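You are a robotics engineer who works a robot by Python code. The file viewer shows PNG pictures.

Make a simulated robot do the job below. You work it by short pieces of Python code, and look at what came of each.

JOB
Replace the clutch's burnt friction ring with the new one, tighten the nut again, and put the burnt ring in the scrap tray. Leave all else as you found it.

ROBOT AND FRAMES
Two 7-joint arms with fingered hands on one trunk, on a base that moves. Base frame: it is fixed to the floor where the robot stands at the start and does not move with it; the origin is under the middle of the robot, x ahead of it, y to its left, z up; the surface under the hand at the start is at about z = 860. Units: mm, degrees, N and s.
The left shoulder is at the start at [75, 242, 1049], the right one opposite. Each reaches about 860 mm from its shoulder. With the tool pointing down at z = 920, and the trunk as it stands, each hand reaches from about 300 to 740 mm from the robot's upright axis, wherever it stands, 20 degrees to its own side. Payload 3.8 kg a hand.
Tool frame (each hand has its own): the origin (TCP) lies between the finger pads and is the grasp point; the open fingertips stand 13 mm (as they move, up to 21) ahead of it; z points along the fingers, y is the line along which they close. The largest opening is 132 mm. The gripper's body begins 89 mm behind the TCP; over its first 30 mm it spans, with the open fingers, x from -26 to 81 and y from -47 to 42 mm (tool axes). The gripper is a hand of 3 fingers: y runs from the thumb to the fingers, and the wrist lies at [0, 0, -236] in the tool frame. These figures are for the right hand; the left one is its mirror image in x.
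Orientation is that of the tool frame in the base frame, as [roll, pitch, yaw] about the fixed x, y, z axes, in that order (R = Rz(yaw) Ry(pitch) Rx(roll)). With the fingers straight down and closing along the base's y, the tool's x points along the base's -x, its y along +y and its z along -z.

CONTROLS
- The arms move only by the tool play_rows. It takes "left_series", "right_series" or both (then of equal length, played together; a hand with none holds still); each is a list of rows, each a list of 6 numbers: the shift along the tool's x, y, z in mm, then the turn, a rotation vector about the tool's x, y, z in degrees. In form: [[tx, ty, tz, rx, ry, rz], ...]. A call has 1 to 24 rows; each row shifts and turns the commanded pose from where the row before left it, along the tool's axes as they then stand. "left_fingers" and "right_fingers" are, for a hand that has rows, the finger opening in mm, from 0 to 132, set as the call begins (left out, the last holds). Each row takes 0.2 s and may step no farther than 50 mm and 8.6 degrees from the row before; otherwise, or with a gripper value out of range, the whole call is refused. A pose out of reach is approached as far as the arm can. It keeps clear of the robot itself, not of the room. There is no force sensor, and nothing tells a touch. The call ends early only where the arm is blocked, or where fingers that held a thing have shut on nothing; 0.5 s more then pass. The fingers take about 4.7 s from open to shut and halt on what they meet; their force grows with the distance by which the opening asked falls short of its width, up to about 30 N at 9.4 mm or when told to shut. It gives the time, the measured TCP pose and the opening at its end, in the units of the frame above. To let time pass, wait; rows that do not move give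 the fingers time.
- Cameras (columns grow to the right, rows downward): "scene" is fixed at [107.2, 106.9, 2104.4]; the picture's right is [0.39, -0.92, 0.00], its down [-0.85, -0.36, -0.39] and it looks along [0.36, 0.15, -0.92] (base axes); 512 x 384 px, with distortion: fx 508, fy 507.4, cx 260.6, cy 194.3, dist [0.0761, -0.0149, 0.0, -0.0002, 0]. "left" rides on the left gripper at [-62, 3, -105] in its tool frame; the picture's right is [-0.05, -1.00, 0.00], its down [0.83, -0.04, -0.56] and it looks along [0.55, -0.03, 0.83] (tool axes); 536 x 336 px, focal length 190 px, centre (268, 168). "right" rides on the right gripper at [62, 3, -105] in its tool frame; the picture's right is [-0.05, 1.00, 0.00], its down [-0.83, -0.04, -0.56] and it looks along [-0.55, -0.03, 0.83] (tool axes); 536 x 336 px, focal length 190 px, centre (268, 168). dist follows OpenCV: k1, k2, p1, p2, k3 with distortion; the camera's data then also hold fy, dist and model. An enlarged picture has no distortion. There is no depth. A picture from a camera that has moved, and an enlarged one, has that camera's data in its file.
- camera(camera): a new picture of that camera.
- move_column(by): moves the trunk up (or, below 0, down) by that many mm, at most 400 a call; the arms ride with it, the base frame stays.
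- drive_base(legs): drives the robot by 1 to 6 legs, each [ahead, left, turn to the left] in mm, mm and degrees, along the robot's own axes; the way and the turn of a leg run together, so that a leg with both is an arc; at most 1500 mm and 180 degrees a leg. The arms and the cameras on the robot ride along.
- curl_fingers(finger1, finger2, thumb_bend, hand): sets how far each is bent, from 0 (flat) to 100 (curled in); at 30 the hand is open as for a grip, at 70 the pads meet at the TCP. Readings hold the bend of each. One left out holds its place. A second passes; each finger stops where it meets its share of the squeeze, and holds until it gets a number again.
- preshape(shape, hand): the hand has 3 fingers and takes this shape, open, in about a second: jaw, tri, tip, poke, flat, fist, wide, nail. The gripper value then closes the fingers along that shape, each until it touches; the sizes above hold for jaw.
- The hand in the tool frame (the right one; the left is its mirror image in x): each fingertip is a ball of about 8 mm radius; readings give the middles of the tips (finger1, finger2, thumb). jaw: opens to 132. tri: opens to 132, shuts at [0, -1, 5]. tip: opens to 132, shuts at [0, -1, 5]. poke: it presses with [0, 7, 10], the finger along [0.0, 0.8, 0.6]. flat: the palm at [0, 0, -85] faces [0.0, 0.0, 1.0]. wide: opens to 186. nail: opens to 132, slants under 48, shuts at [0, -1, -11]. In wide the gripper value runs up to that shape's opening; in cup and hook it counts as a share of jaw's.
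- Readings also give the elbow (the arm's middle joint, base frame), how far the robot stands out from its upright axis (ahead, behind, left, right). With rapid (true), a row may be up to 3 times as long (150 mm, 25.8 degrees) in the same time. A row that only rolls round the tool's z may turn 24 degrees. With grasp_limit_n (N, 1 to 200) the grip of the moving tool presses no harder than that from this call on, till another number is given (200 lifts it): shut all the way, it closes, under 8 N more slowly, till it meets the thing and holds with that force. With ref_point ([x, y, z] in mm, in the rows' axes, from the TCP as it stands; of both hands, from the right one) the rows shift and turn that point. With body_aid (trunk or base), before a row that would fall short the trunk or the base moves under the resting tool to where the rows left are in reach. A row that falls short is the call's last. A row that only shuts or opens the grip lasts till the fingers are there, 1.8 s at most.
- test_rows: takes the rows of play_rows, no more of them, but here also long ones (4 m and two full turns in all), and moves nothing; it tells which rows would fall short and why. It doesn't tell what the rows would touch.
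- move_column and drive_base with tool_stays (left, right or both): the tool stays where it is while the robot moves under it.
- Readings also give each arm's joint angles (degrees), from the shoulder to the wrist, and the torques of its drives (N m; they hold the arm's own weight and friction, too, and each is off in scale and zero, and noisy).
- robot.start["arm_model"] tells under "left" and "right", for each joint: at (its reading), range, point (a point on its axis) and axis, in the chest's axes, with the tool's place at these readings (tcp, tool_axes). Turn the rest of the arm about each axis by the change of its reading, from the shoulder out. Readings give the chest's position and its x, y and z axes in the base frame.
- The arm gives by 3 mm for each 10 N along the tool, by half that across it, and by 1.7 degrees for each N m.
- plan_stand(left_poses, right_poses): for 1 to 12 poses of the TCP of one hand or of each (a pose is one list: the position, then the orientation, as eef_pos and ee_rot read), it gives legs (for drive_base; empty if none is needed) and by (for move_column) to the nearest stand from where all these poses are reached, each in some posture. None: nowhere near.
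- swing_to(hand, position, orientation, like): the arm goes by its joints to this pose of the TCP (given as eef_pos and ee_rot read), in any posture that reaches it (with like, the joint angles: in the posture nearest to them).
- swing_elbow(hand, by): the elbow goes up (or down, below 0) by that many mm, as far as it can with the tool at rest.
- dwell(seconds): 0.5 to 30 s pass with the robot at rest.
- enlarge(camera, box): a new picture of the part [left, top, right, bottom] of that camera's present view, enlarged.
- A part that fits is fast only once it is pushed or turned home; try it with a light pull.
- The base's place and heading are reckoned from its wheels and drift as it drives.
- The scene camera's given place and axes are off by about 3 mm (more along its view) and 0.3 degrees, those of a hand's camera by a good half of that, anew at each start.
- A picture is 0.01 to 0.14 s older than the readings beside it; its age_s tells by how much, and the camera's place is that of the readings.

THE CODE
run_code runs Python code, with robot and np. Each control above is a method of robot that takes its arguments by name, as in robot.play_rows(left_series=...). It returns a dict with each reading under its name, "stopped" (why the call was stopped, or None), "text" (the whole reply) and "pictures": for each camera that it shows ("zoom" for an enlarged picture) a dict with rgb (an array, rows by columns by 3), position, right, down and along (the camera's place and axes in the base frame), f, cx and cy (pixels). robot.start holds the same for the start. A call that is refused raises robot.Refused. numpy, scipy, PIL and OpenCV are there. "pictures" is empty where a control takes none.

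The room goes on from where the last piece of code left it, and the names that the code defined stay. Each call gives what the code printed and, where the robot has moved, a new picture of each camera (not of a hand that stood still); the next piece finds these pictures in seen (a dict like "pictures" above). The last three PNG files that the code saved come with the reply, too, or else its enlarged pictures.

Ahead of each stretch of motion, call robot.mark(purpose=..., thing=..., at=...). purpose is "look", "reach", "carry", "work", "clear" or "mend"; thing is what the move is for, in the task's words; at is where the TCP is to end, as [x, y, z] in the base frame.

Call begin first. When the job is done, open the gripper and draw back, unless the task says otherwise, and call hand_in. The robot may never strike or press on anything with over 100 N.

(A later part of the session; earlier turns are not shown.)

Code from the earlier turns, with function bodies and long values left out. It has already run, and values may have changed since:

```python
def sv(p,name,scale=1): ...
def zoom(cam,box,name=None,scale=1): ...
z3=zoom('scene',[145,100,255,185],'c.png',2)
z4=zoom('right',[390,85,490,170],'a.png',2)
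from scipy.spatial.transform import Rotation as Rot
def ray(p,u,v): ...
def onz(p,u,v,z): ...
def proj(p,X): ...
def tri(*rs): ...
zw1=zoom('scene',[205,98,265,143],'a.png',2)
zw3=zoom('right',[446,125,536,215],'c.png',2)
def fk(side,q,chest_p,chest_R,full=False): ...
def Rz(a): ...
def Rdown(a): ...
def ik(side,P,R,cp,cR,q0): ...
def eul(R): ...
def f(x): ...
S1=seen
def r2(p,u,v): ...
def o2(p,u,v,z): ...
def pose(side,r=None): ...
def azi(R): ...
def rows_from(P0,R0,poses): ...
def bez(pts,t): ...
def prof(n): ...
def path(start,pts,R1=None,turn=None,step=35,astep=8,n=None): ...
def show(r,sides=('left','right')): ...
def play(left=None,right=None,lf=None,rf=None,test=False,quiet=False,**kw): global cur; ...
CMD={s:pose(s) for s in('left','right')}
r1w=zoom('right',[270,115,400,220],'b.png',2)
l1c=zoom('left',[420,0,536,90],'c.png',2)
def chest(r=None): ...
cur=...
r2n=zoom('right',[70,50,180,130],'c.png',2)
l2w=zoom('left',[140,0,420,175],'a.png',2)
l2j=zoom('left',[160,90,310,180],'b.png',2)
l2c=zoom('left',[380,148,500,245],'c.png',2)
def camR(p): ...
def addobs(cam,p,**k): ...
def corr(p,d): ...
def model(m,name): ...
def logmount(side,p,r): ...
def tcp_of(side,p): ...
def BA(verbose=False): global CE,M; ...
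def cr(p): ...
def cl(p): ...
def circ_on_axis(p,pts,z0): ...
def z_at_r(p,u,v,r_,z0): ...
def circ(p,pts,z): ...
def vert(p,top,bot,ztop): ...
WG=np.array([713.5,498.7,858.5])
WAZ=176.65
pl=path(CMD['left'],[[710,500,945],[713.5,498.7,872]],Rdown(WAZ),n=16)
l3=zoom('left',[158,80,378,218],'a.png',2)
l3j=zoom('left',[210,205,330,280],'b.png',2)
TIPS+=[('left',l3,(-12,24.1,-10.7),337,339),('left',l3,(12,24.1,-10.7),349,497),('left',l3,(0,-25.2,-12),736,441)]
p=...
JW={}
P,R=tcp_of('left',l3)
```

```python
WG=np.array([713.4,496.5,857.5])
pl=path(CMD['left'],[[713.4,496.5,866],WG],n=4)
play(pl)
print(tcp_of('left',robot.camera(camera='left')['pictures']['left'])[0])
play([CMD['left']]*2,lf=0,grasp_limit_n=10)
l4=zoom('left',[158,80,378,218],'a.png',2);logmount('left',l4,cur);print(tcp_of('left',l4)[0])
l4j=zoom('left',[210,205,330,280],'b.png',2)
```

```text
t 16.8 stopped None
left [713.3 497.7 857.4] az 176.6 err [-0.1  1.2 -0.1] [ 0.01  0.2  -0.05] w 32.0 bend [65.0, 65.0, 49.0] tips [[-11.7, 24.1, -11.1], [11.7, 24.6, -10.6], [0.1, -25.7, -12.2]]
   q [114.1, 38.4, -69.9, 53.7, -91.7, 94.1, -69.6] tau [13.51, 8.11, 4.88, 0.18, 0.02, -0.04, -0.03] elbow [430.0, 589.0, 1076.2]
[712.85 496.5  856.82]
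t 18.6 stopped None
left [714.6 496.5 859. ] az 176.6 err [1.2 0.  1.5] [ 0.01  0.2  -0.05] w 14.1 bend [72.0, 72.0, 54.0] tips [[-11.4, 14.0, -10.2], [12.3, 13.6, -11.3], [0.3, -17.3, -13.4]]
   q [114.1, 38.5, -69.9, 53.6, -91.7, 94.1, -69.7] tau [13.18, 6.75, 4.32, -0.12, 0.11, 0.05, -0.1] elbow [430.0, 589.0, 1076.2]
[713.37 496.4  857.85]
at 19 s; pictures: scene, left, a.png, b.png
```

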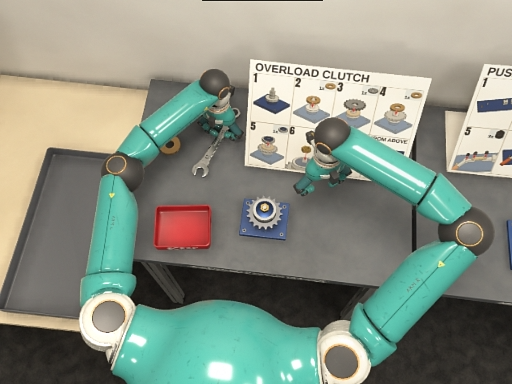

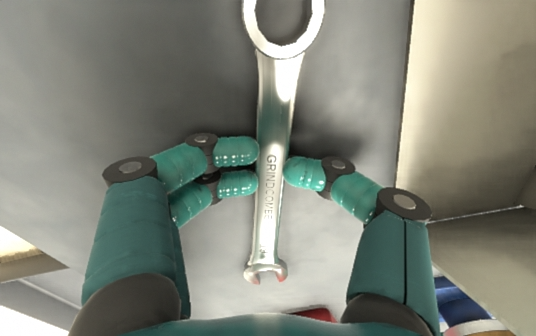

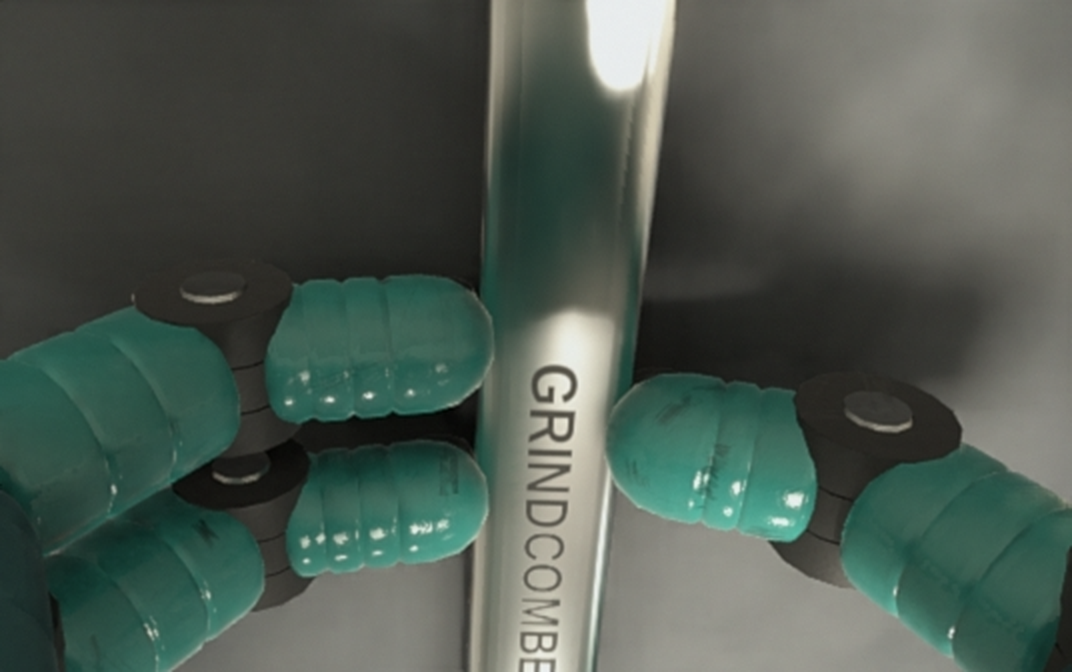

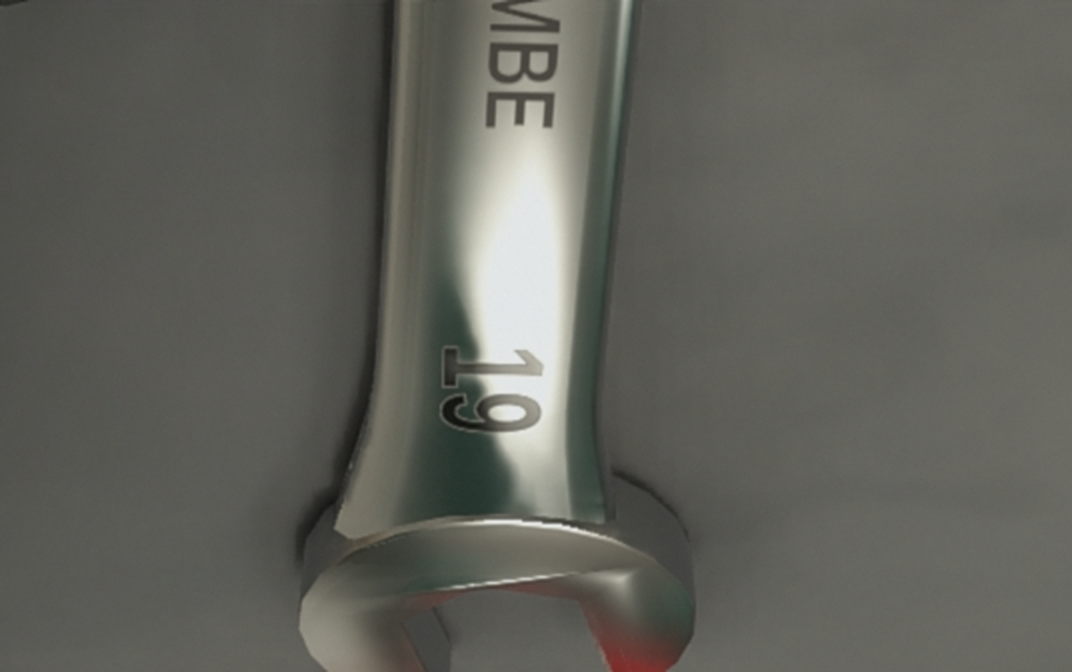

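```python
print('G',o2(cl(l4),555,385,868.5))
robot.mark(purpose='carry',thing='wrench',at=[594,425,937])
P,R=CMD['left']
play([(P,R)]+[(P+[0,0,z],R) for z in (5,13,21,31,45)],lf=0,grasp_limit_n=200)
l5=zoom('left',[158,80,378,218],'a.png',2);logmount('left',l5,cur);print(tcp_of('left',l5)[0])
l5j=zoom('left',[210,225,330,300],'b.png',2)
```

```text
G [719.53 494.57 868.5 ]
t 20.3 stopped None
left [712.9 496.1 901.5] az 176.6 err [-0.5 -0.4 -1. ] [ 0.01  0.2  -0.05] w 7.6 bend [71.0, 76.0, 57.0] tips [[-12.1, 13.6, -9.0], [12.1, 6.2, -13.0], [-0.1, -14.0, -12.4]]
   q [118.0, 38.8, -69.0, 52.2, -90.3, 98.1, -70.2] tau [14.55, 6.77, 4.95, -0.24, 0.03, 0.11, -0.05] elbow [431.6, 590.1, 1096.5]
[713.9  496.67 902.19]
at 20 s; pictures: scene, left, a.png, b.png
```

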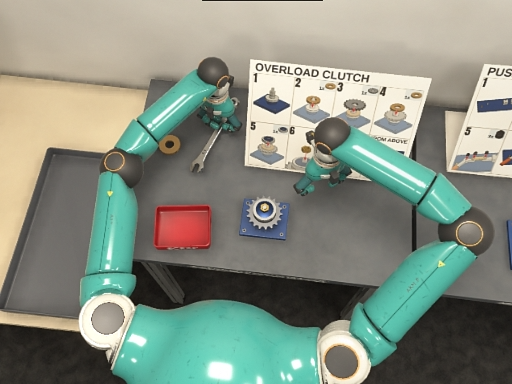

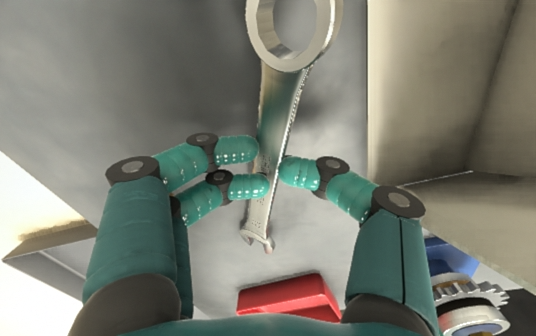

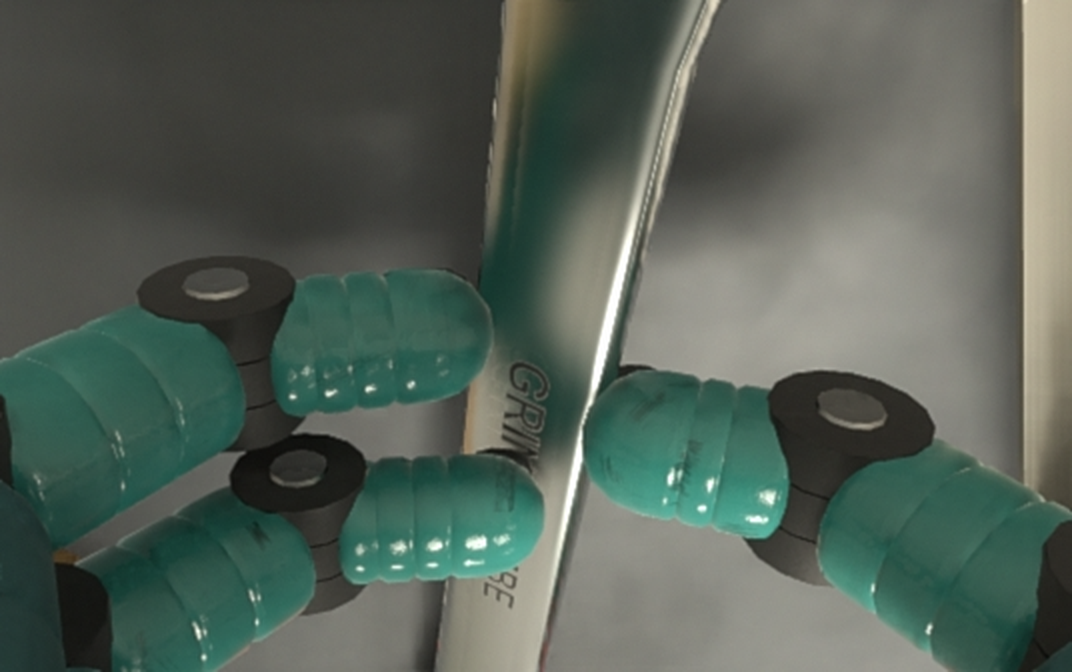

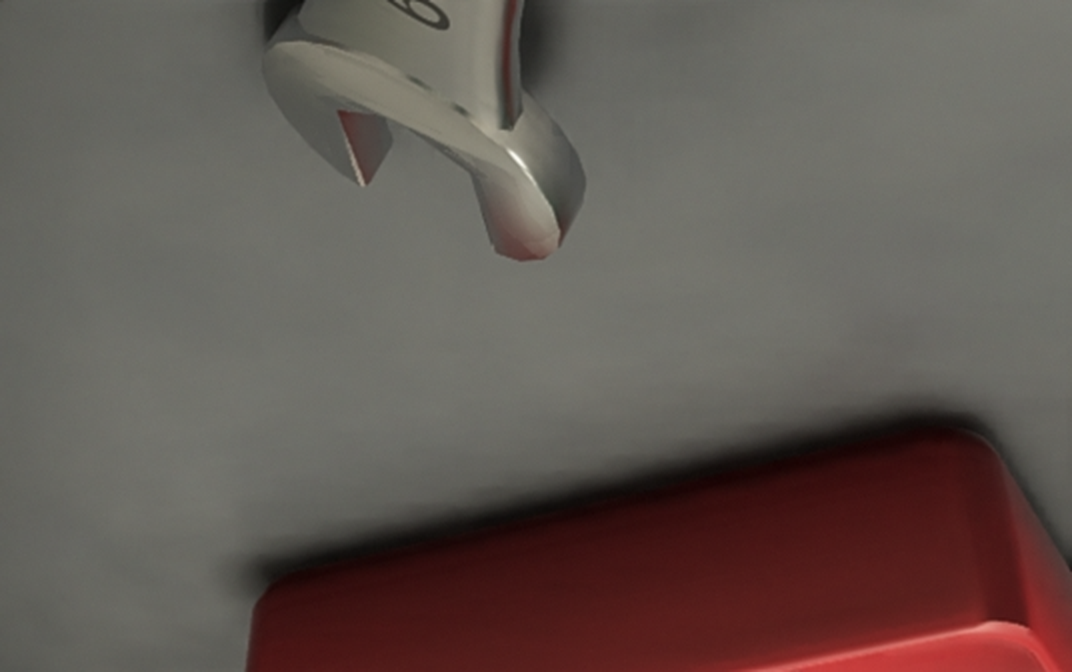

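```python
robot.mark(purpose='mend',thing='wrench',at=[713,496,861])
P,R=CMD['left']
play(path(CMD['left'],[[713.4,496.5,864]],n=5),grasp_limit_n=10,lf=0)
l6=zoom('left',[118,0,418,300],'a.png',2)
play(path(CMD['left'],[[713.4,496.5,861]],n=4),lf=38)
l6=zoom('left',[118,0,418,300],'b.png',2)
```

```text
t 21.8 stopped None
left [714.4 495.4 863.4] az 176.7 err [ 1.  -1.1 -0.6] [0.12 0.29 0.05] w 2.9 bend [72.0, 77.0, 57.0] tips [[-11.2, 12.6, -10.4], [12.0, 4.7, -12.3], [-1.1, -15.1, -8.7]]
   q [114.7, 38.5, -69.8, 53.7, -91.5, 94.8, -69.5] tau [13.13, 8.43, 4.71, 0.14, -0.07, -0.06, -0.06] elbow [432.0, 589.8, 1079.3]
t 23.9 stopped None
left [714.5 495.1 859.9] az 176.5 err [ 1.1 -1.4 -1.1] [ 0.01  0.2  -0.15] w 38.8 bend [63.0, 63.0, 46.0] tips [[-12.2, 26.4, -11.8], [11.6, 26.7, -11.2], [0.1, -27.7, -11.7]]
   q [114.3, 38.6, -69.8, 54.0, -91.6, 94.4, -69.4] tau [13.4, 8.06, 5.12, 0.06, 0.0, -0.02, -0.05] elbow [430.2, 592.5, 1077.3]
at 24 s; pictures: scene, left, a.png, b.png
```

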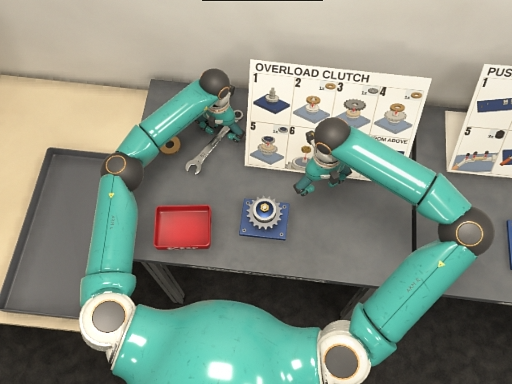

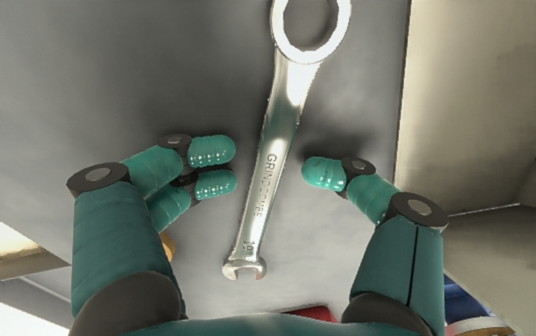

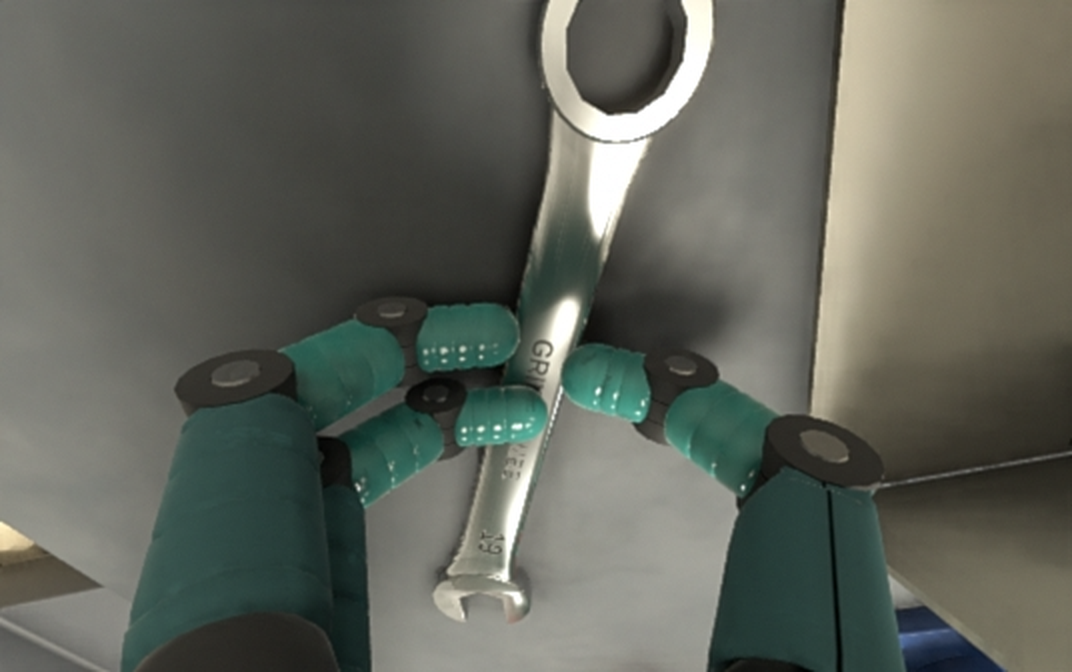

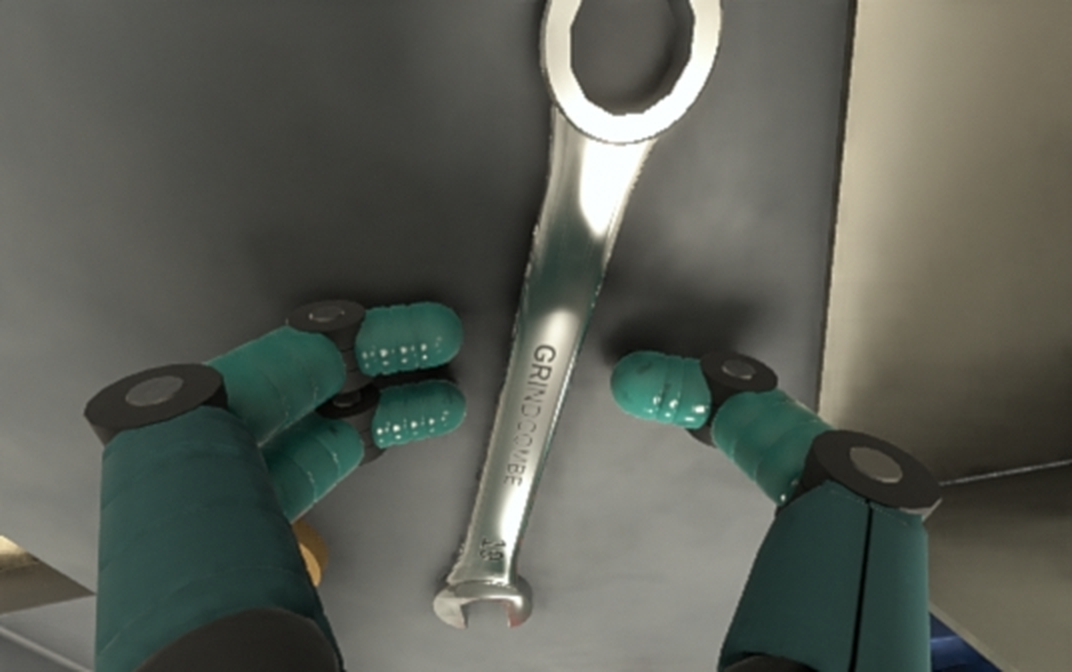

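```python
p=cl(l6)
A=[(o2(p,*a,867)+o2(p,*b,867))/2 for a,b in [((541,200),(630,200)),((511,340),(580,340)),((474,510),(529,510))]]
G=o2(p,545,355,868.4);N19=o2(p,492,550,868.4);print(A,G,N19)
d=(A[2]-A[0]);d[2]=0;d/=np.linalg.norm(d);WAZ2=np.degrees(np.arctan2(d[1],d[0]));print(WAZ2,np.degrees(np.arctan2(*(N19-G)[1::-1])))
g=A[1]+d*((G-A[1])@d+31);print(g)   # G is 136 mm from the jaw's seat
play(path(CMD['left'],[[713,498,885],[g[0],g[1]+10,895]],Rdown(WAZ2),n=5))
cur=robot.preshape(shape='jaw',hand='left');show(cur,['left'])
ty=Rdown(WAZ2)[:,1]
WG2=np.array([g[0],g[1],884.])+0.5*ty
play(path(CMD['left'],[WG2],n=10),lf=30)
l7=zoom('left',[158,70,378,208],'a.png',2);logmount('left',l7,cur);print(tcp_of('left',l7)[0])
```

```text
[array([756.96, 484.69, 867.  ]), array([722.14, 493.37, 867.  ]), array([653.27, 508.92, 867.  ])] [718.36 493.51 868.4 ] [631.65 513.66 868.4 ]
166.84517495470183 166.91468254998793
[688.34 501.27 867.  ]
t 25.8 stopped None
left [689.3 510.4 895.6] az 167.0 err [ 0.96 -0.87  0.6 ] [ 0.27 -0.17  0.16] w 38.8 bend [63.0, 63.0, 46.0] tips [[-12.2, 26.4, -11.8], [11.6, 26.7, -11.2], [0.1, -27.7, -11.7]]
   q [115.3, 45.2, -68.3, 63.5, -89.7, 97.5, -75.3] tau [13.6, 6.52, 5.38, -0.18, 0.0, 0.03, -0.04] elbow [415.8, 622.6, 1092.1]
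t 26.7 stopped None
left [689.3 510.3 895.7] az 167.0 err [ 0.96 -0.97  0.7 ] [ 0.27 -0.17  0.16] w 130.5 bend [32.0, 32.0, 31.0] tips [[-12.1, 71.2, 6.7], [11.8, 71.2, 6.1], [0.3, -73.2, 5.0]]
   q [115.3, 45.2, -68.3, 63.5, -89.7, 97.4, -75.3] tau [13.1, 7.12, 5.37, -0.18, 0.0, 0.04, -0.07] elbow [415.8, 622.6, 1092.1]
t 31.1 stopped None
left [689.5 502.4 883.7] az 167.0 err [ 1.05  0.64 -0.3 ] [ 0.27 -0.17  0.16] w 29.4 bend [61.0, 61.0, 61.0] tips [[-12.3, 24.0, 4.5], [11.9, 21.7, 5.4], [0.3, -23.6, 4.0]]
   q [114.4, 44.7, -68.5, 64.8, -90.1, 96.5, -73.9] tau [13.08, 6.33, 5.34, -0.09, 0.02, 0.0, -0.13] elbow [418.0, 620.2, 1084.9]
[688.61 502.41 884.37]
at 31 s; pictures: scene, left, a.png
```

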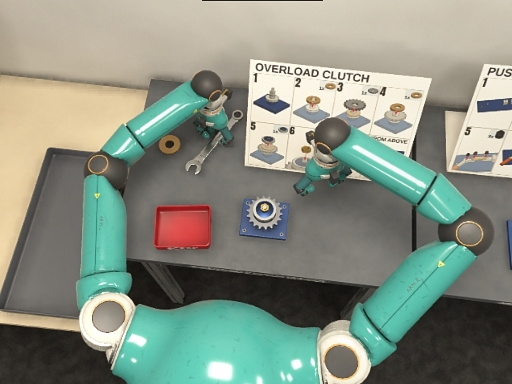

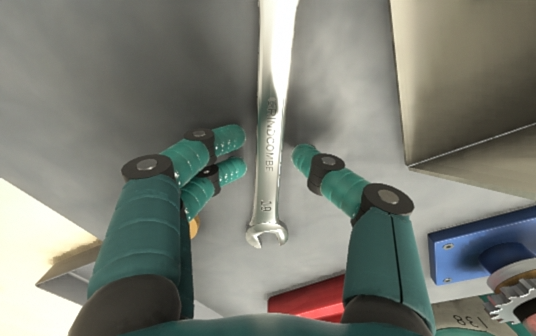

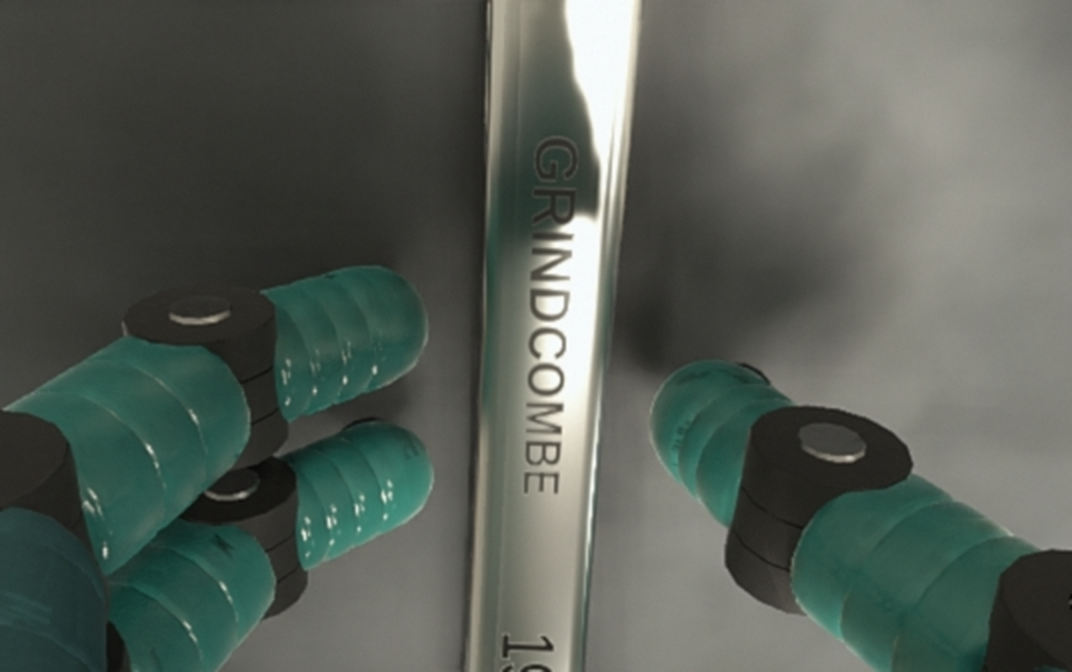

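```python
RT=Rot.from_euler('x',-1.5,degrees=True).as_matrix()
WG2=np.array([WG2[0],WG2[1],872.0]);WR2=Rdown(WAZ2)@RT
P,R=tcp_of('left',l7)
for a,b in [((485,0),(642,0)),((478,400),(606,400)),((464,670),(584,670))]:
    A=o2(cl(l7),*a,867);B=o2(cl(l7),*b,867);print(R.T@((A+B)/2-P),np.linalg.norm(A-B))
play(path(CMD['left'],[WG2],WR2,n=4))
l8=zoom('left',[158,70,378,208],'a.png',2);logmount('left',l8,cur);print(tcp_of('left',l8)[0])
play([CMD['left']]*2,lf=0,grasp_limit_n=200)
l9=zoom('left',[158,70,378,208],'b.png',2);logmount('left',l9,cur);print(tcp_of('left',l9)[0])
l9j=zoom('left',[210,205,330,280],'c.png',2)
```

```text
[-49.55  -0.12  17.47] 18.71713597105294
[ 4.84 -0.44 17.36] 19.444942847042405
[62.26 -0.13 17.24] 22.373353663848576
t 32.1 stopped None
left [688.2 500.1 875. ] az 167.1 err [-0.25 -1.66  3.  ] [-0.29  0.07  0.25] w 29.5 bend [61.0, 61.0, 61.0] tips [[-12.3, 24.0, 4.5], [11.9, 21.7, 5.4], [0.3, -23.6, 4.0]]
   q [113.8, 44.3, -69.2, 65.3, -91.1, 95.7, -73.2] tau [11.19, 6.15, 3.62, -0.22, -0.25, 0.06, -0.1] elbow [416.3, 617.7, 1083.8]
[689.43 501.02 874.08]
t 33.3 stopped None
left [688.3 499.9 875.1] az 167.1 err [-0.15 -1.86  3.1 ] [-0.29  0.07  0.25] w 15.0 bend [66.0, 66.0, 65.0] tips [[-11.1, 14.4, 4.9], [11.8, 14.1, 4.8], [-0.3, -16.4, 3.6]]
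   q [113.9, 44.2, -69.3, 65.2, -91.2, 95.8, -73.2] tau [11.08, 6.93, 3.56, -0.22, -0.25, 0.09, -0.04] elbow [416.3, 617.7, 1083.8]
[689.57 500.8  874.23]
at 33 s; pictures: scene, left, a.png, b.png, c.png
```

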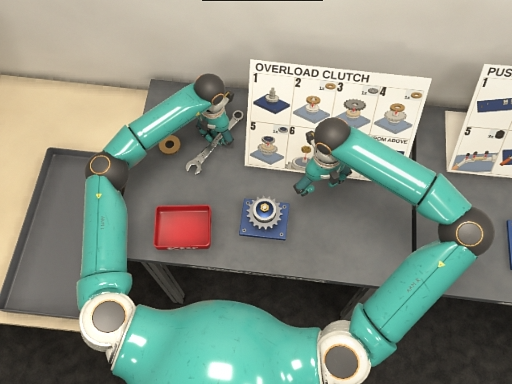

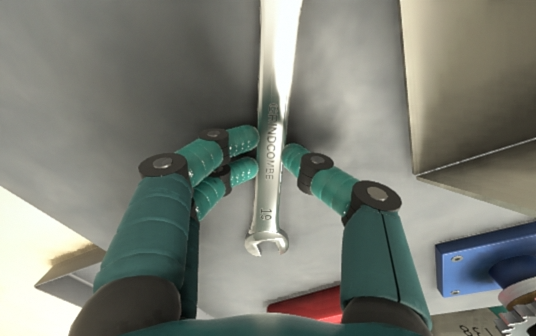

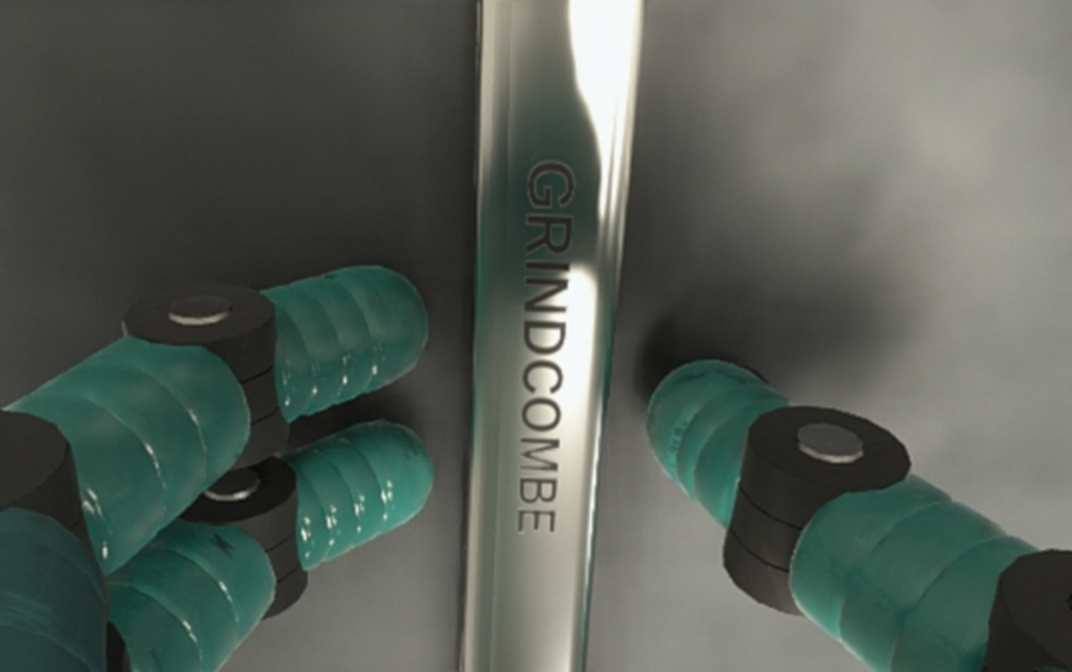

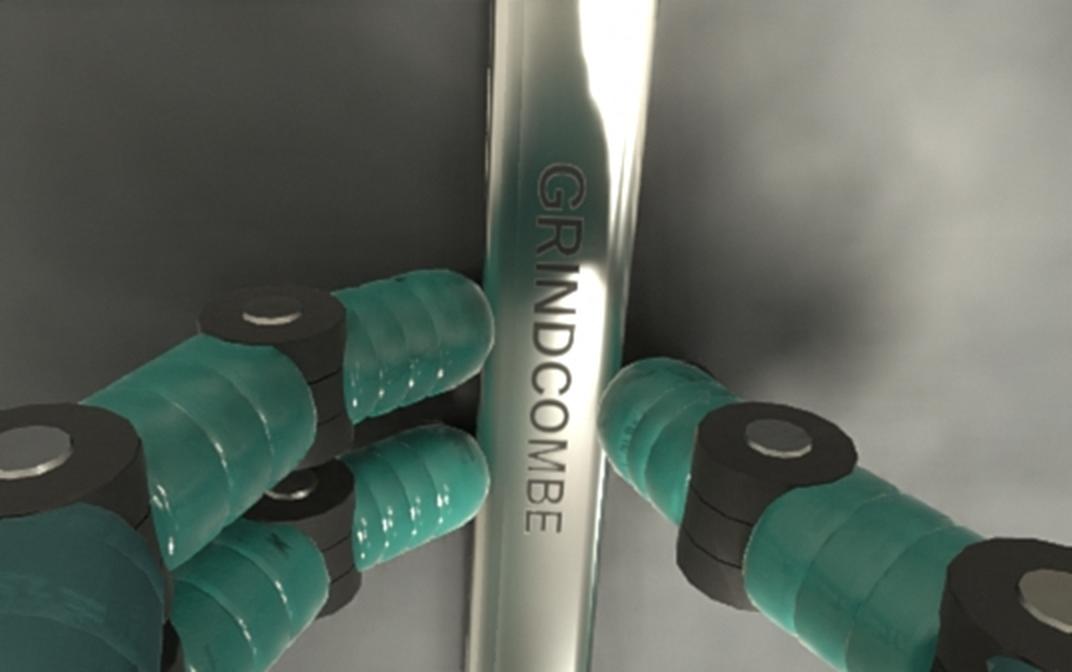

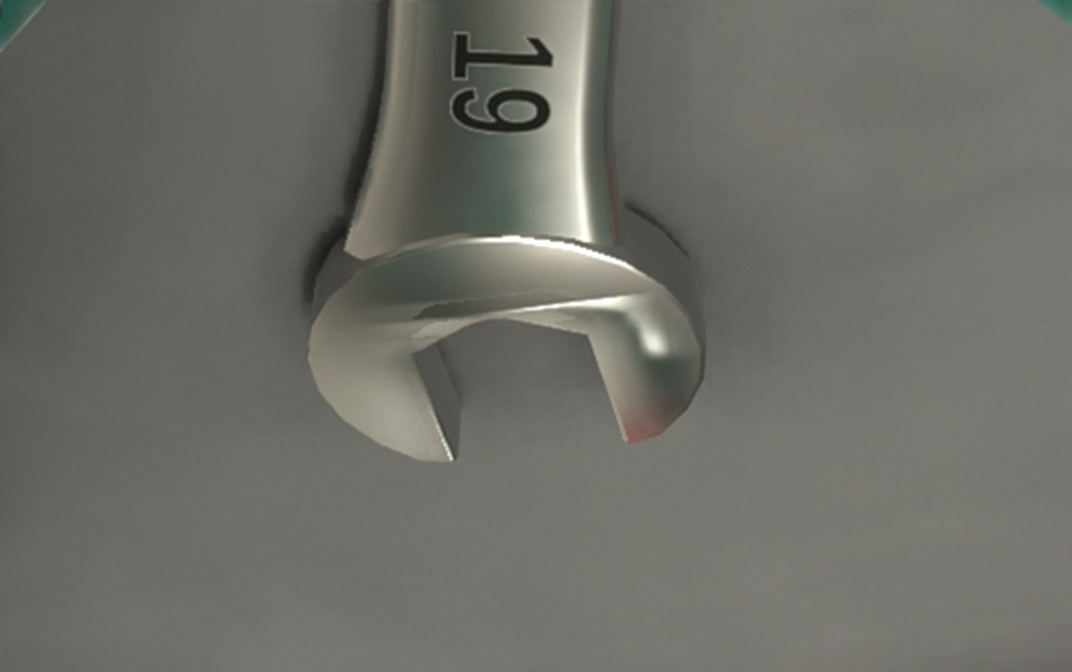

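```python
JPX=dict(jl0=(412,355),jr0=(590,335),jl1=(453,461),jr1=(627,442))
P,R=tcp_of('left',l9j);W_P0,W_R0=P,R
JT0={k:o2(cl(l9j),*v,868.7) for k,v in JPX.items()};print(JT0,np.linalg.norm(JT0['jl0']-JT0['jr0']),np.linalg.norm(JT0['jl1']-JT0['jr1']))
robot.mark(purpose='carry',thing='wrench',at=[580,405,953])
P,R=CMD['left']
play([(P+[0,0,z],R) for z in (5,13,21,31,45)])
l10=zoom('left',[158,70,378,208],'a.png',2);logmount('left',l10,cur);print(tcp_of('left',l10)[0])
l10j=zoom('left',[210,205,330,280],'b.png',2)
```

```text
{'jl0': array([592.81, 530.4 , 868.7 ]), 'jr0': array([593.71, 510.76, 868.7 ]), 'jl1': array([572.56, 529.9 , 868.7 ]), 'jr1': array([573.71, 509.59, 868.7 ])} 19.667480268316368 20.34353561899862
STOPPED t: 34.6
left_eef_pos: [688.5, 502.2, 913.8]
left_ee_rot: [178.5, -0.1, 167.0]
left_width: 0.0
left_shape: jaw
left_bend: [71.0, 71.0, 70.0]
left_fingertips: [[-12.2, 6.7, 4.8], [11.9, 5.0, 4.6], [0.1, -6.2, 4.6]]
left_joint angles: [117.5, 44.3, -68.4, 63.3, -89.8, 99.6, -74.1]
left_joint torques: [12.71, 6.48, 5.38, -0.14, 0.05, 0.03, -0.08]
left_elbow: [415.7, 614.0, 1104.5]
right_eef_pos: [607.5, 180.0, 1006.6]
right_ee_rot: [180.0, 0.2, 50.1]
right_width: 33.1
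right_shape: nail
right_bend: [65.0, 65.0, 49.0]
right_fingertips: [[12.2, 23.8, -10.3], [-12.0, 23.6, -10.8], [0.3, -24.9, -11.8]]
right_joint angles: [142.4, 71.7, -90.2, 106.5, 117.6, -91.7, 120.0]
right_joint torques: [9.51, 0.84, 4.71, -1.84, 0.0, -0.02, 0.04]
right_elbow: [531.1, -109.8, 1219.6]
left joints allow a turn about the tool's z of: [90.0, -240.0]
trunk travel left (down, up): [-362.0, 119.0]
robot x, y, heading: [118.8, 209.8, 16.2]
stands out: [716.0, 280.0, 378.0, 487.0]
chest position: [158.4, 216.7, 1061.7]
chest axes: [[0.8473, 0.248, -0.4696], [-0.2809, 0.9597, 0.0001], [0.4507, 0.1319, 0.8829]]
stopped in row 5 (left hand): the held thing left the tool; the commanded pose is now the measured one
t 34.6 stopped stopped in row 5 (left hand): the held thing left the tool; the commanded pose is now the measured one
left [688.5 502.2 913.8] az 167.0 err [ 0.05  0.44 -3.2 ] [0.02 0.1  0.15] w 0.0 bend [71.0, 71.0, 70.0] tips [[-12.2, 6.7, 4.8], [11.9, 5.0, 4.6], [0.1, -6.2, 4.6]]
   q [117.5, 44.3, -68.4, 63.3, -89.8, 99.6, -74.1] tau [12.71, 6.48, 5.38, -0.14, 0.05, 0.03, -0.08] elbow [415.7, 614.0, 1104.5]
[689.64 500.77 914.05]
at 35 s; pictures: scene, left, a.png, b.png
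```

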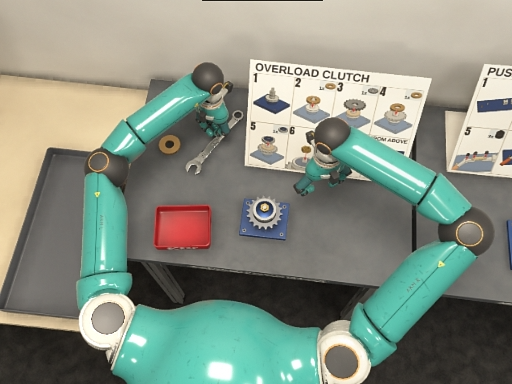

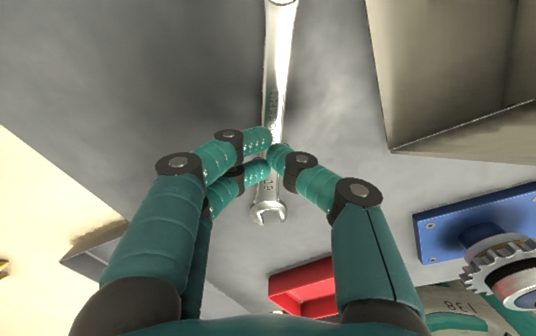

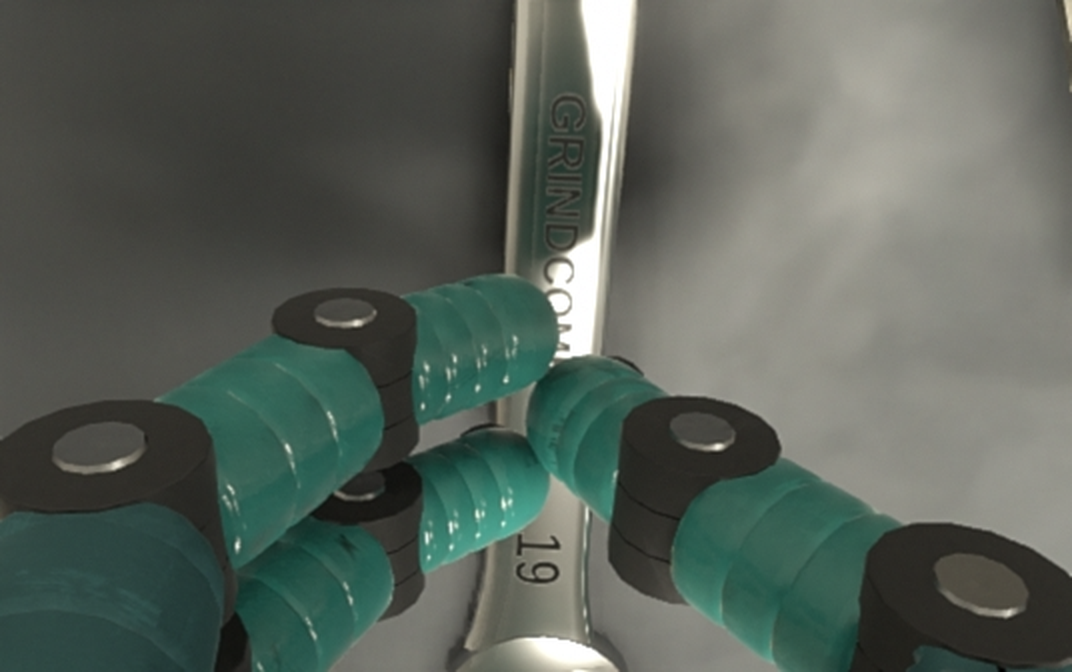

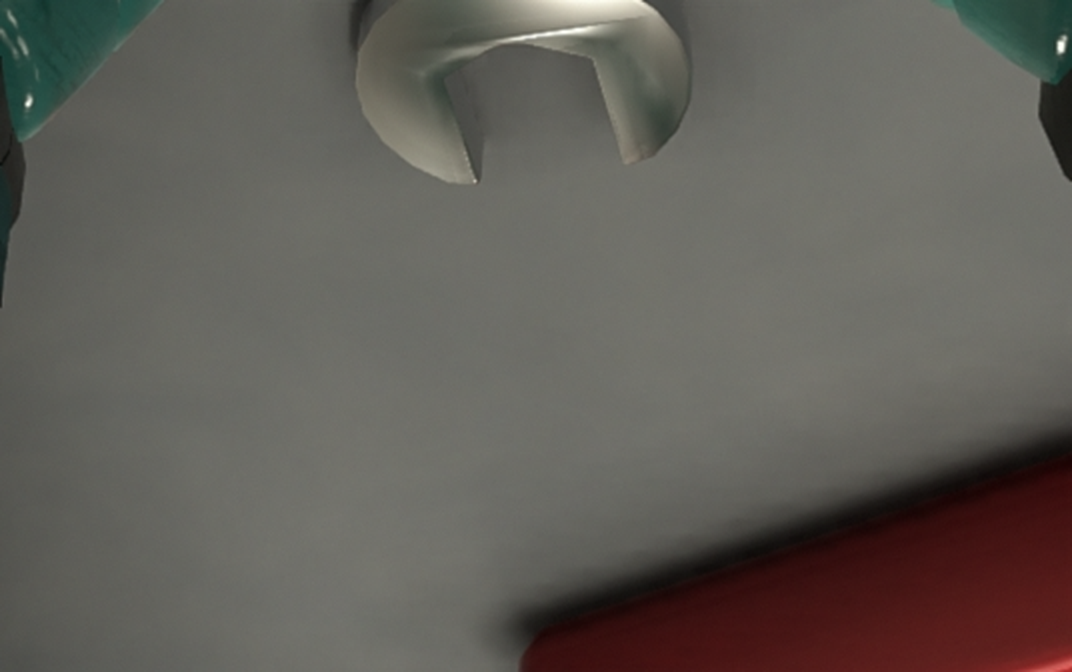

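```python
CMD['left']=((pose('left')[0]+tcp_of('left',l10)[0])/2,pose('left')[1])
n1=zoom('right',[275,122,365,200],'a.png',2)
n2=zoom('right',[165,130,255,195],'b.png',2)
s3=zoom('scene',[140,180,330,280],'c.png',2)
def intool(side,p,u,v,x):
    P,R=tcp_of(side,p);o,d=r2(corr(p,CE[side]),u,v);o=R.T@(o-P);d=R.T@d;return o+d*(x-o[0])/d[0]
print('jaw: f1 distal joint',intool('left',l9,272,311,-23),'mid joint',intool('left',l9,22,450,-24),'thumb',intool('left',l9,779,437,-11))
print('nail: f1 distal joint',intool('left',l4,213,287,-23),'thumb',intool('left',l4,878,410,-11))
L1=cl(S1['left']);R1=cr(S1['right'])
print('tray corners',tri(ray(L1,454,32),ray(R1,332,74)),tri(ray(L1,347,43),ray(R1,430,54)))
```

```text
jaw: f1 distal joint [-23.    29.11 -16.46] mid joint [-24.    40.79 -46.19] thumb [-11.   -26.25 -17.09]
nail: f1 distal joint [-23.    33.32 -22.88] thumb [-11.   -36.34 -20.71]
tray corners (array([495.92, 423.76, 885.89]), [0.49, 0.49]) (array([437.76, 552.7 , 883.8 ]), [0.48, 0.48])
at 35 s; pictures: a.png, b.png, c.png
```

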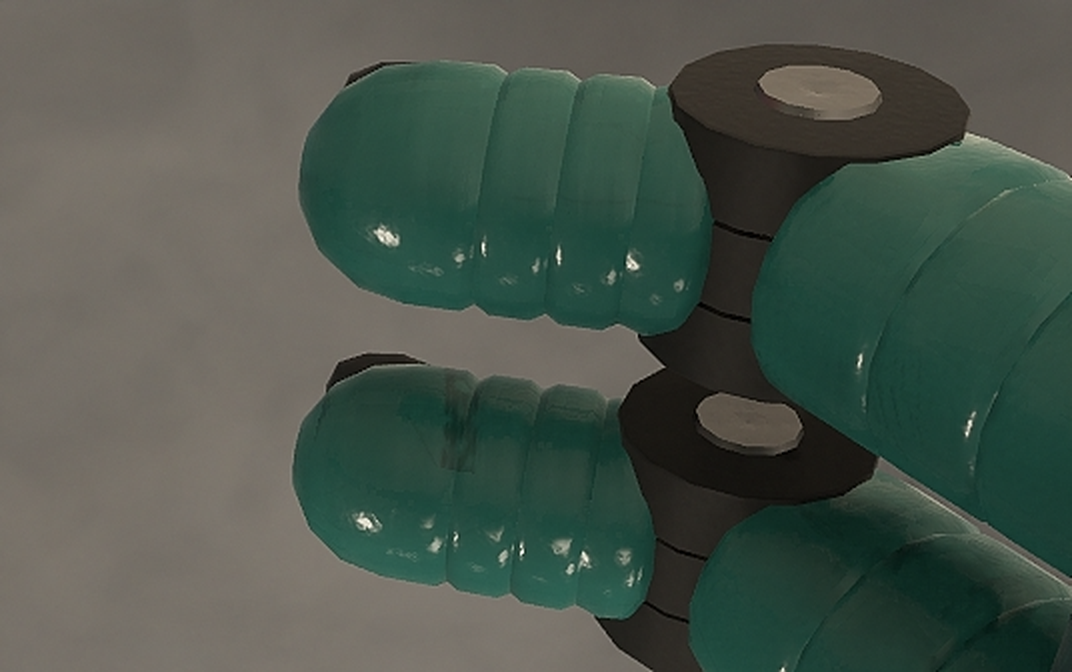

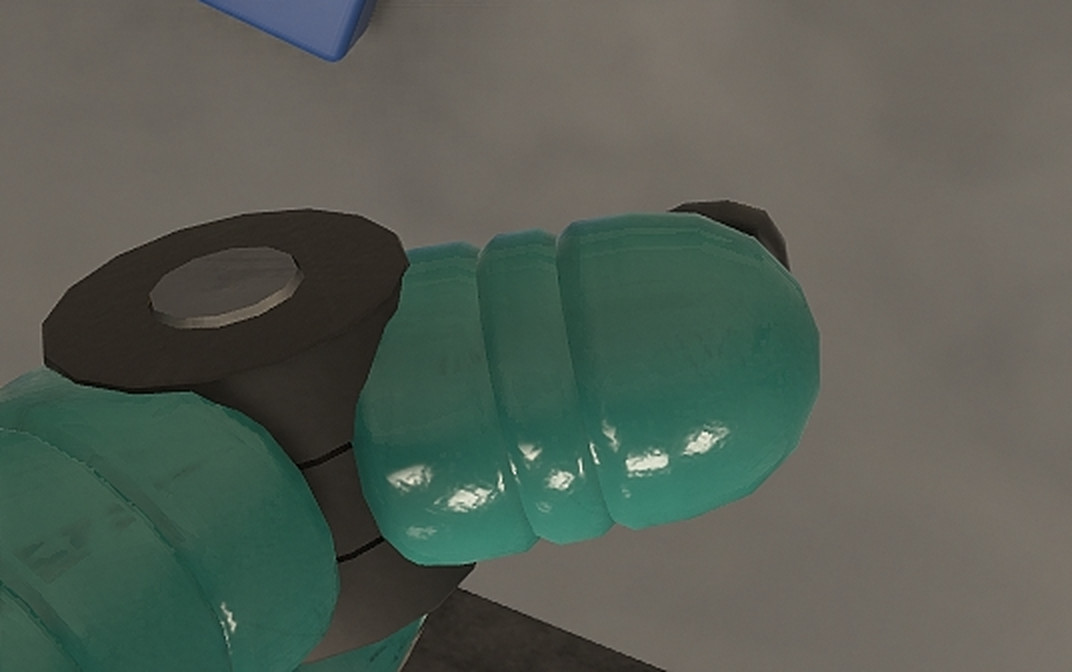

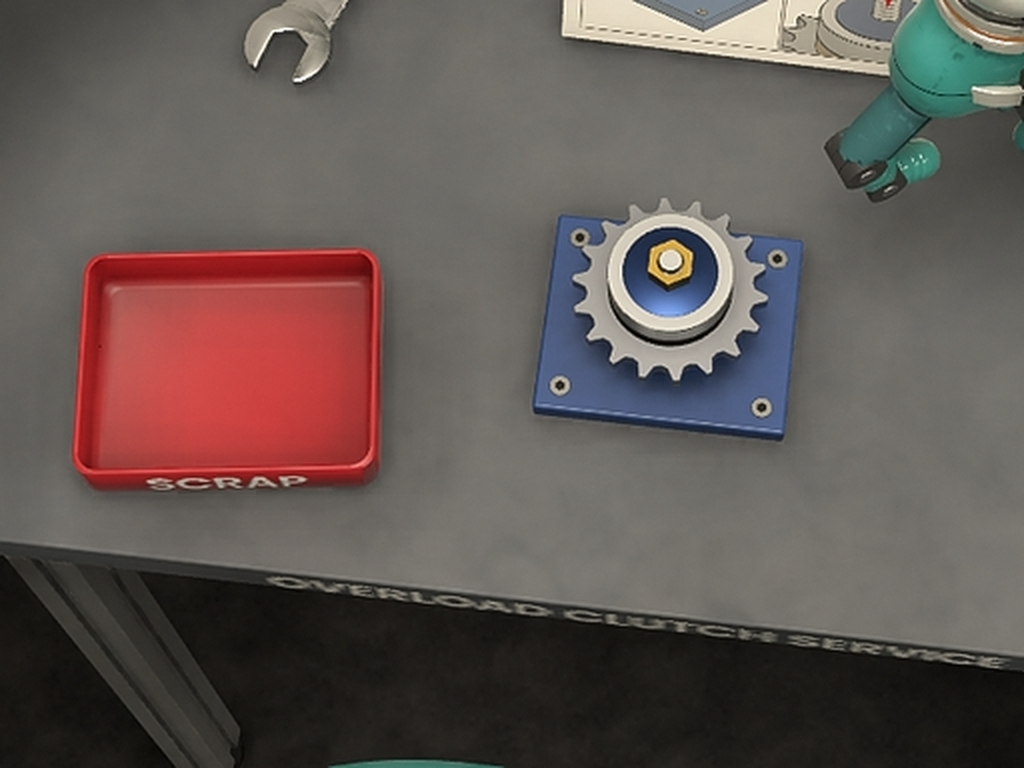

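```python
p=cl(l10)
A=[(o2(p,*a,866)+o2(p,*b,866))/2 for a,b in [((514,0),(637,0)),((484,590),(588,590))]]
G=o2(p,568,112,868.4);print(A,G)
d=A[1]-A[0];d/=np.linalg.norm(d);WAZ3=np.degrees(np.arctan2(d[1],d[0]));g=A[0]+d*((G-A[0])@d+37);print(WAZ3,g)
WG3=np.array([g[0],g[1],855.5])+0.8*Rdown(WAZ3)[:,1]
WR3=Rdown(WAZ3)@Rot.from_euler('x',-2.5,degrees=True).as_matrix()
robot.mark(purpose='mend',thing='wrench',at=WG3.tolist())
cur=robot.preshape(shape='nail',hand='left')
play(path(CMD['left'],[WG3+[0,0,12]],WR3,n=16),lf=30)
l11=zoom('left',[158,70,378,208],'a.png',2);print(tcp_of('left',l11)[0])
play(path(CMD['left'],[WG3],n=3))
l12=zoom('left',[158,70,378,208],'b.png',2);print(tcp_of('left',l12)[0])
```

```text
[array([734.18, 489.03, 866.  ]), array([621.66, 515.14, 866.  ])] [719.23 492.51 868.4 ]
166.93723980121754 [683.19 500.87 866.  ]
t 39.6 stopped None
left [684.2 502.6 867.7] az 167.1 err [0.83 0.96 0.2 ] [-0.37  0.19  0.16] w 30.6 bend [66.0, 66.0, 50.0] tips [[-12.2, 22.7, -11.0], [11.7, 23.2, -11.2], [0.1, -23.7, -12.1]]
   q [113.1, 45.1, -69.6, 67.8, -91.9, 95.4, -71.7] tau [13.5, 6.73, 5.76, -0.13, -0.02, 0.02, -0.07] elbow [416.0, 622.1, 1078.0]
[683.34 501.22 867.8 ]
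t 41.1 stopped None
left [683.8 502.2 858.3] az 167.0 err [0.43 0.56 2.8 ] [-0.49  0.11  0.06] w 30.5 bend [66.0, 66.0, 50.0] tips [[-12.2, 22.7, -11.0], [11.7, 23.2, -11.2], [0.1, -23.7, -12.1]]
   q [112.1, 45.0, -69.8, 67.9, -92.3, 94.4, -71.9] tau [11.28, 7.96, 4.62, -0.32, -0.2, 0.02, -0.09] elbow [413.8, 621.8, 1073.8]
[684.43 502.01 856.5 ]
at 41 s; pictures: scene, left, a.png, b.png
```

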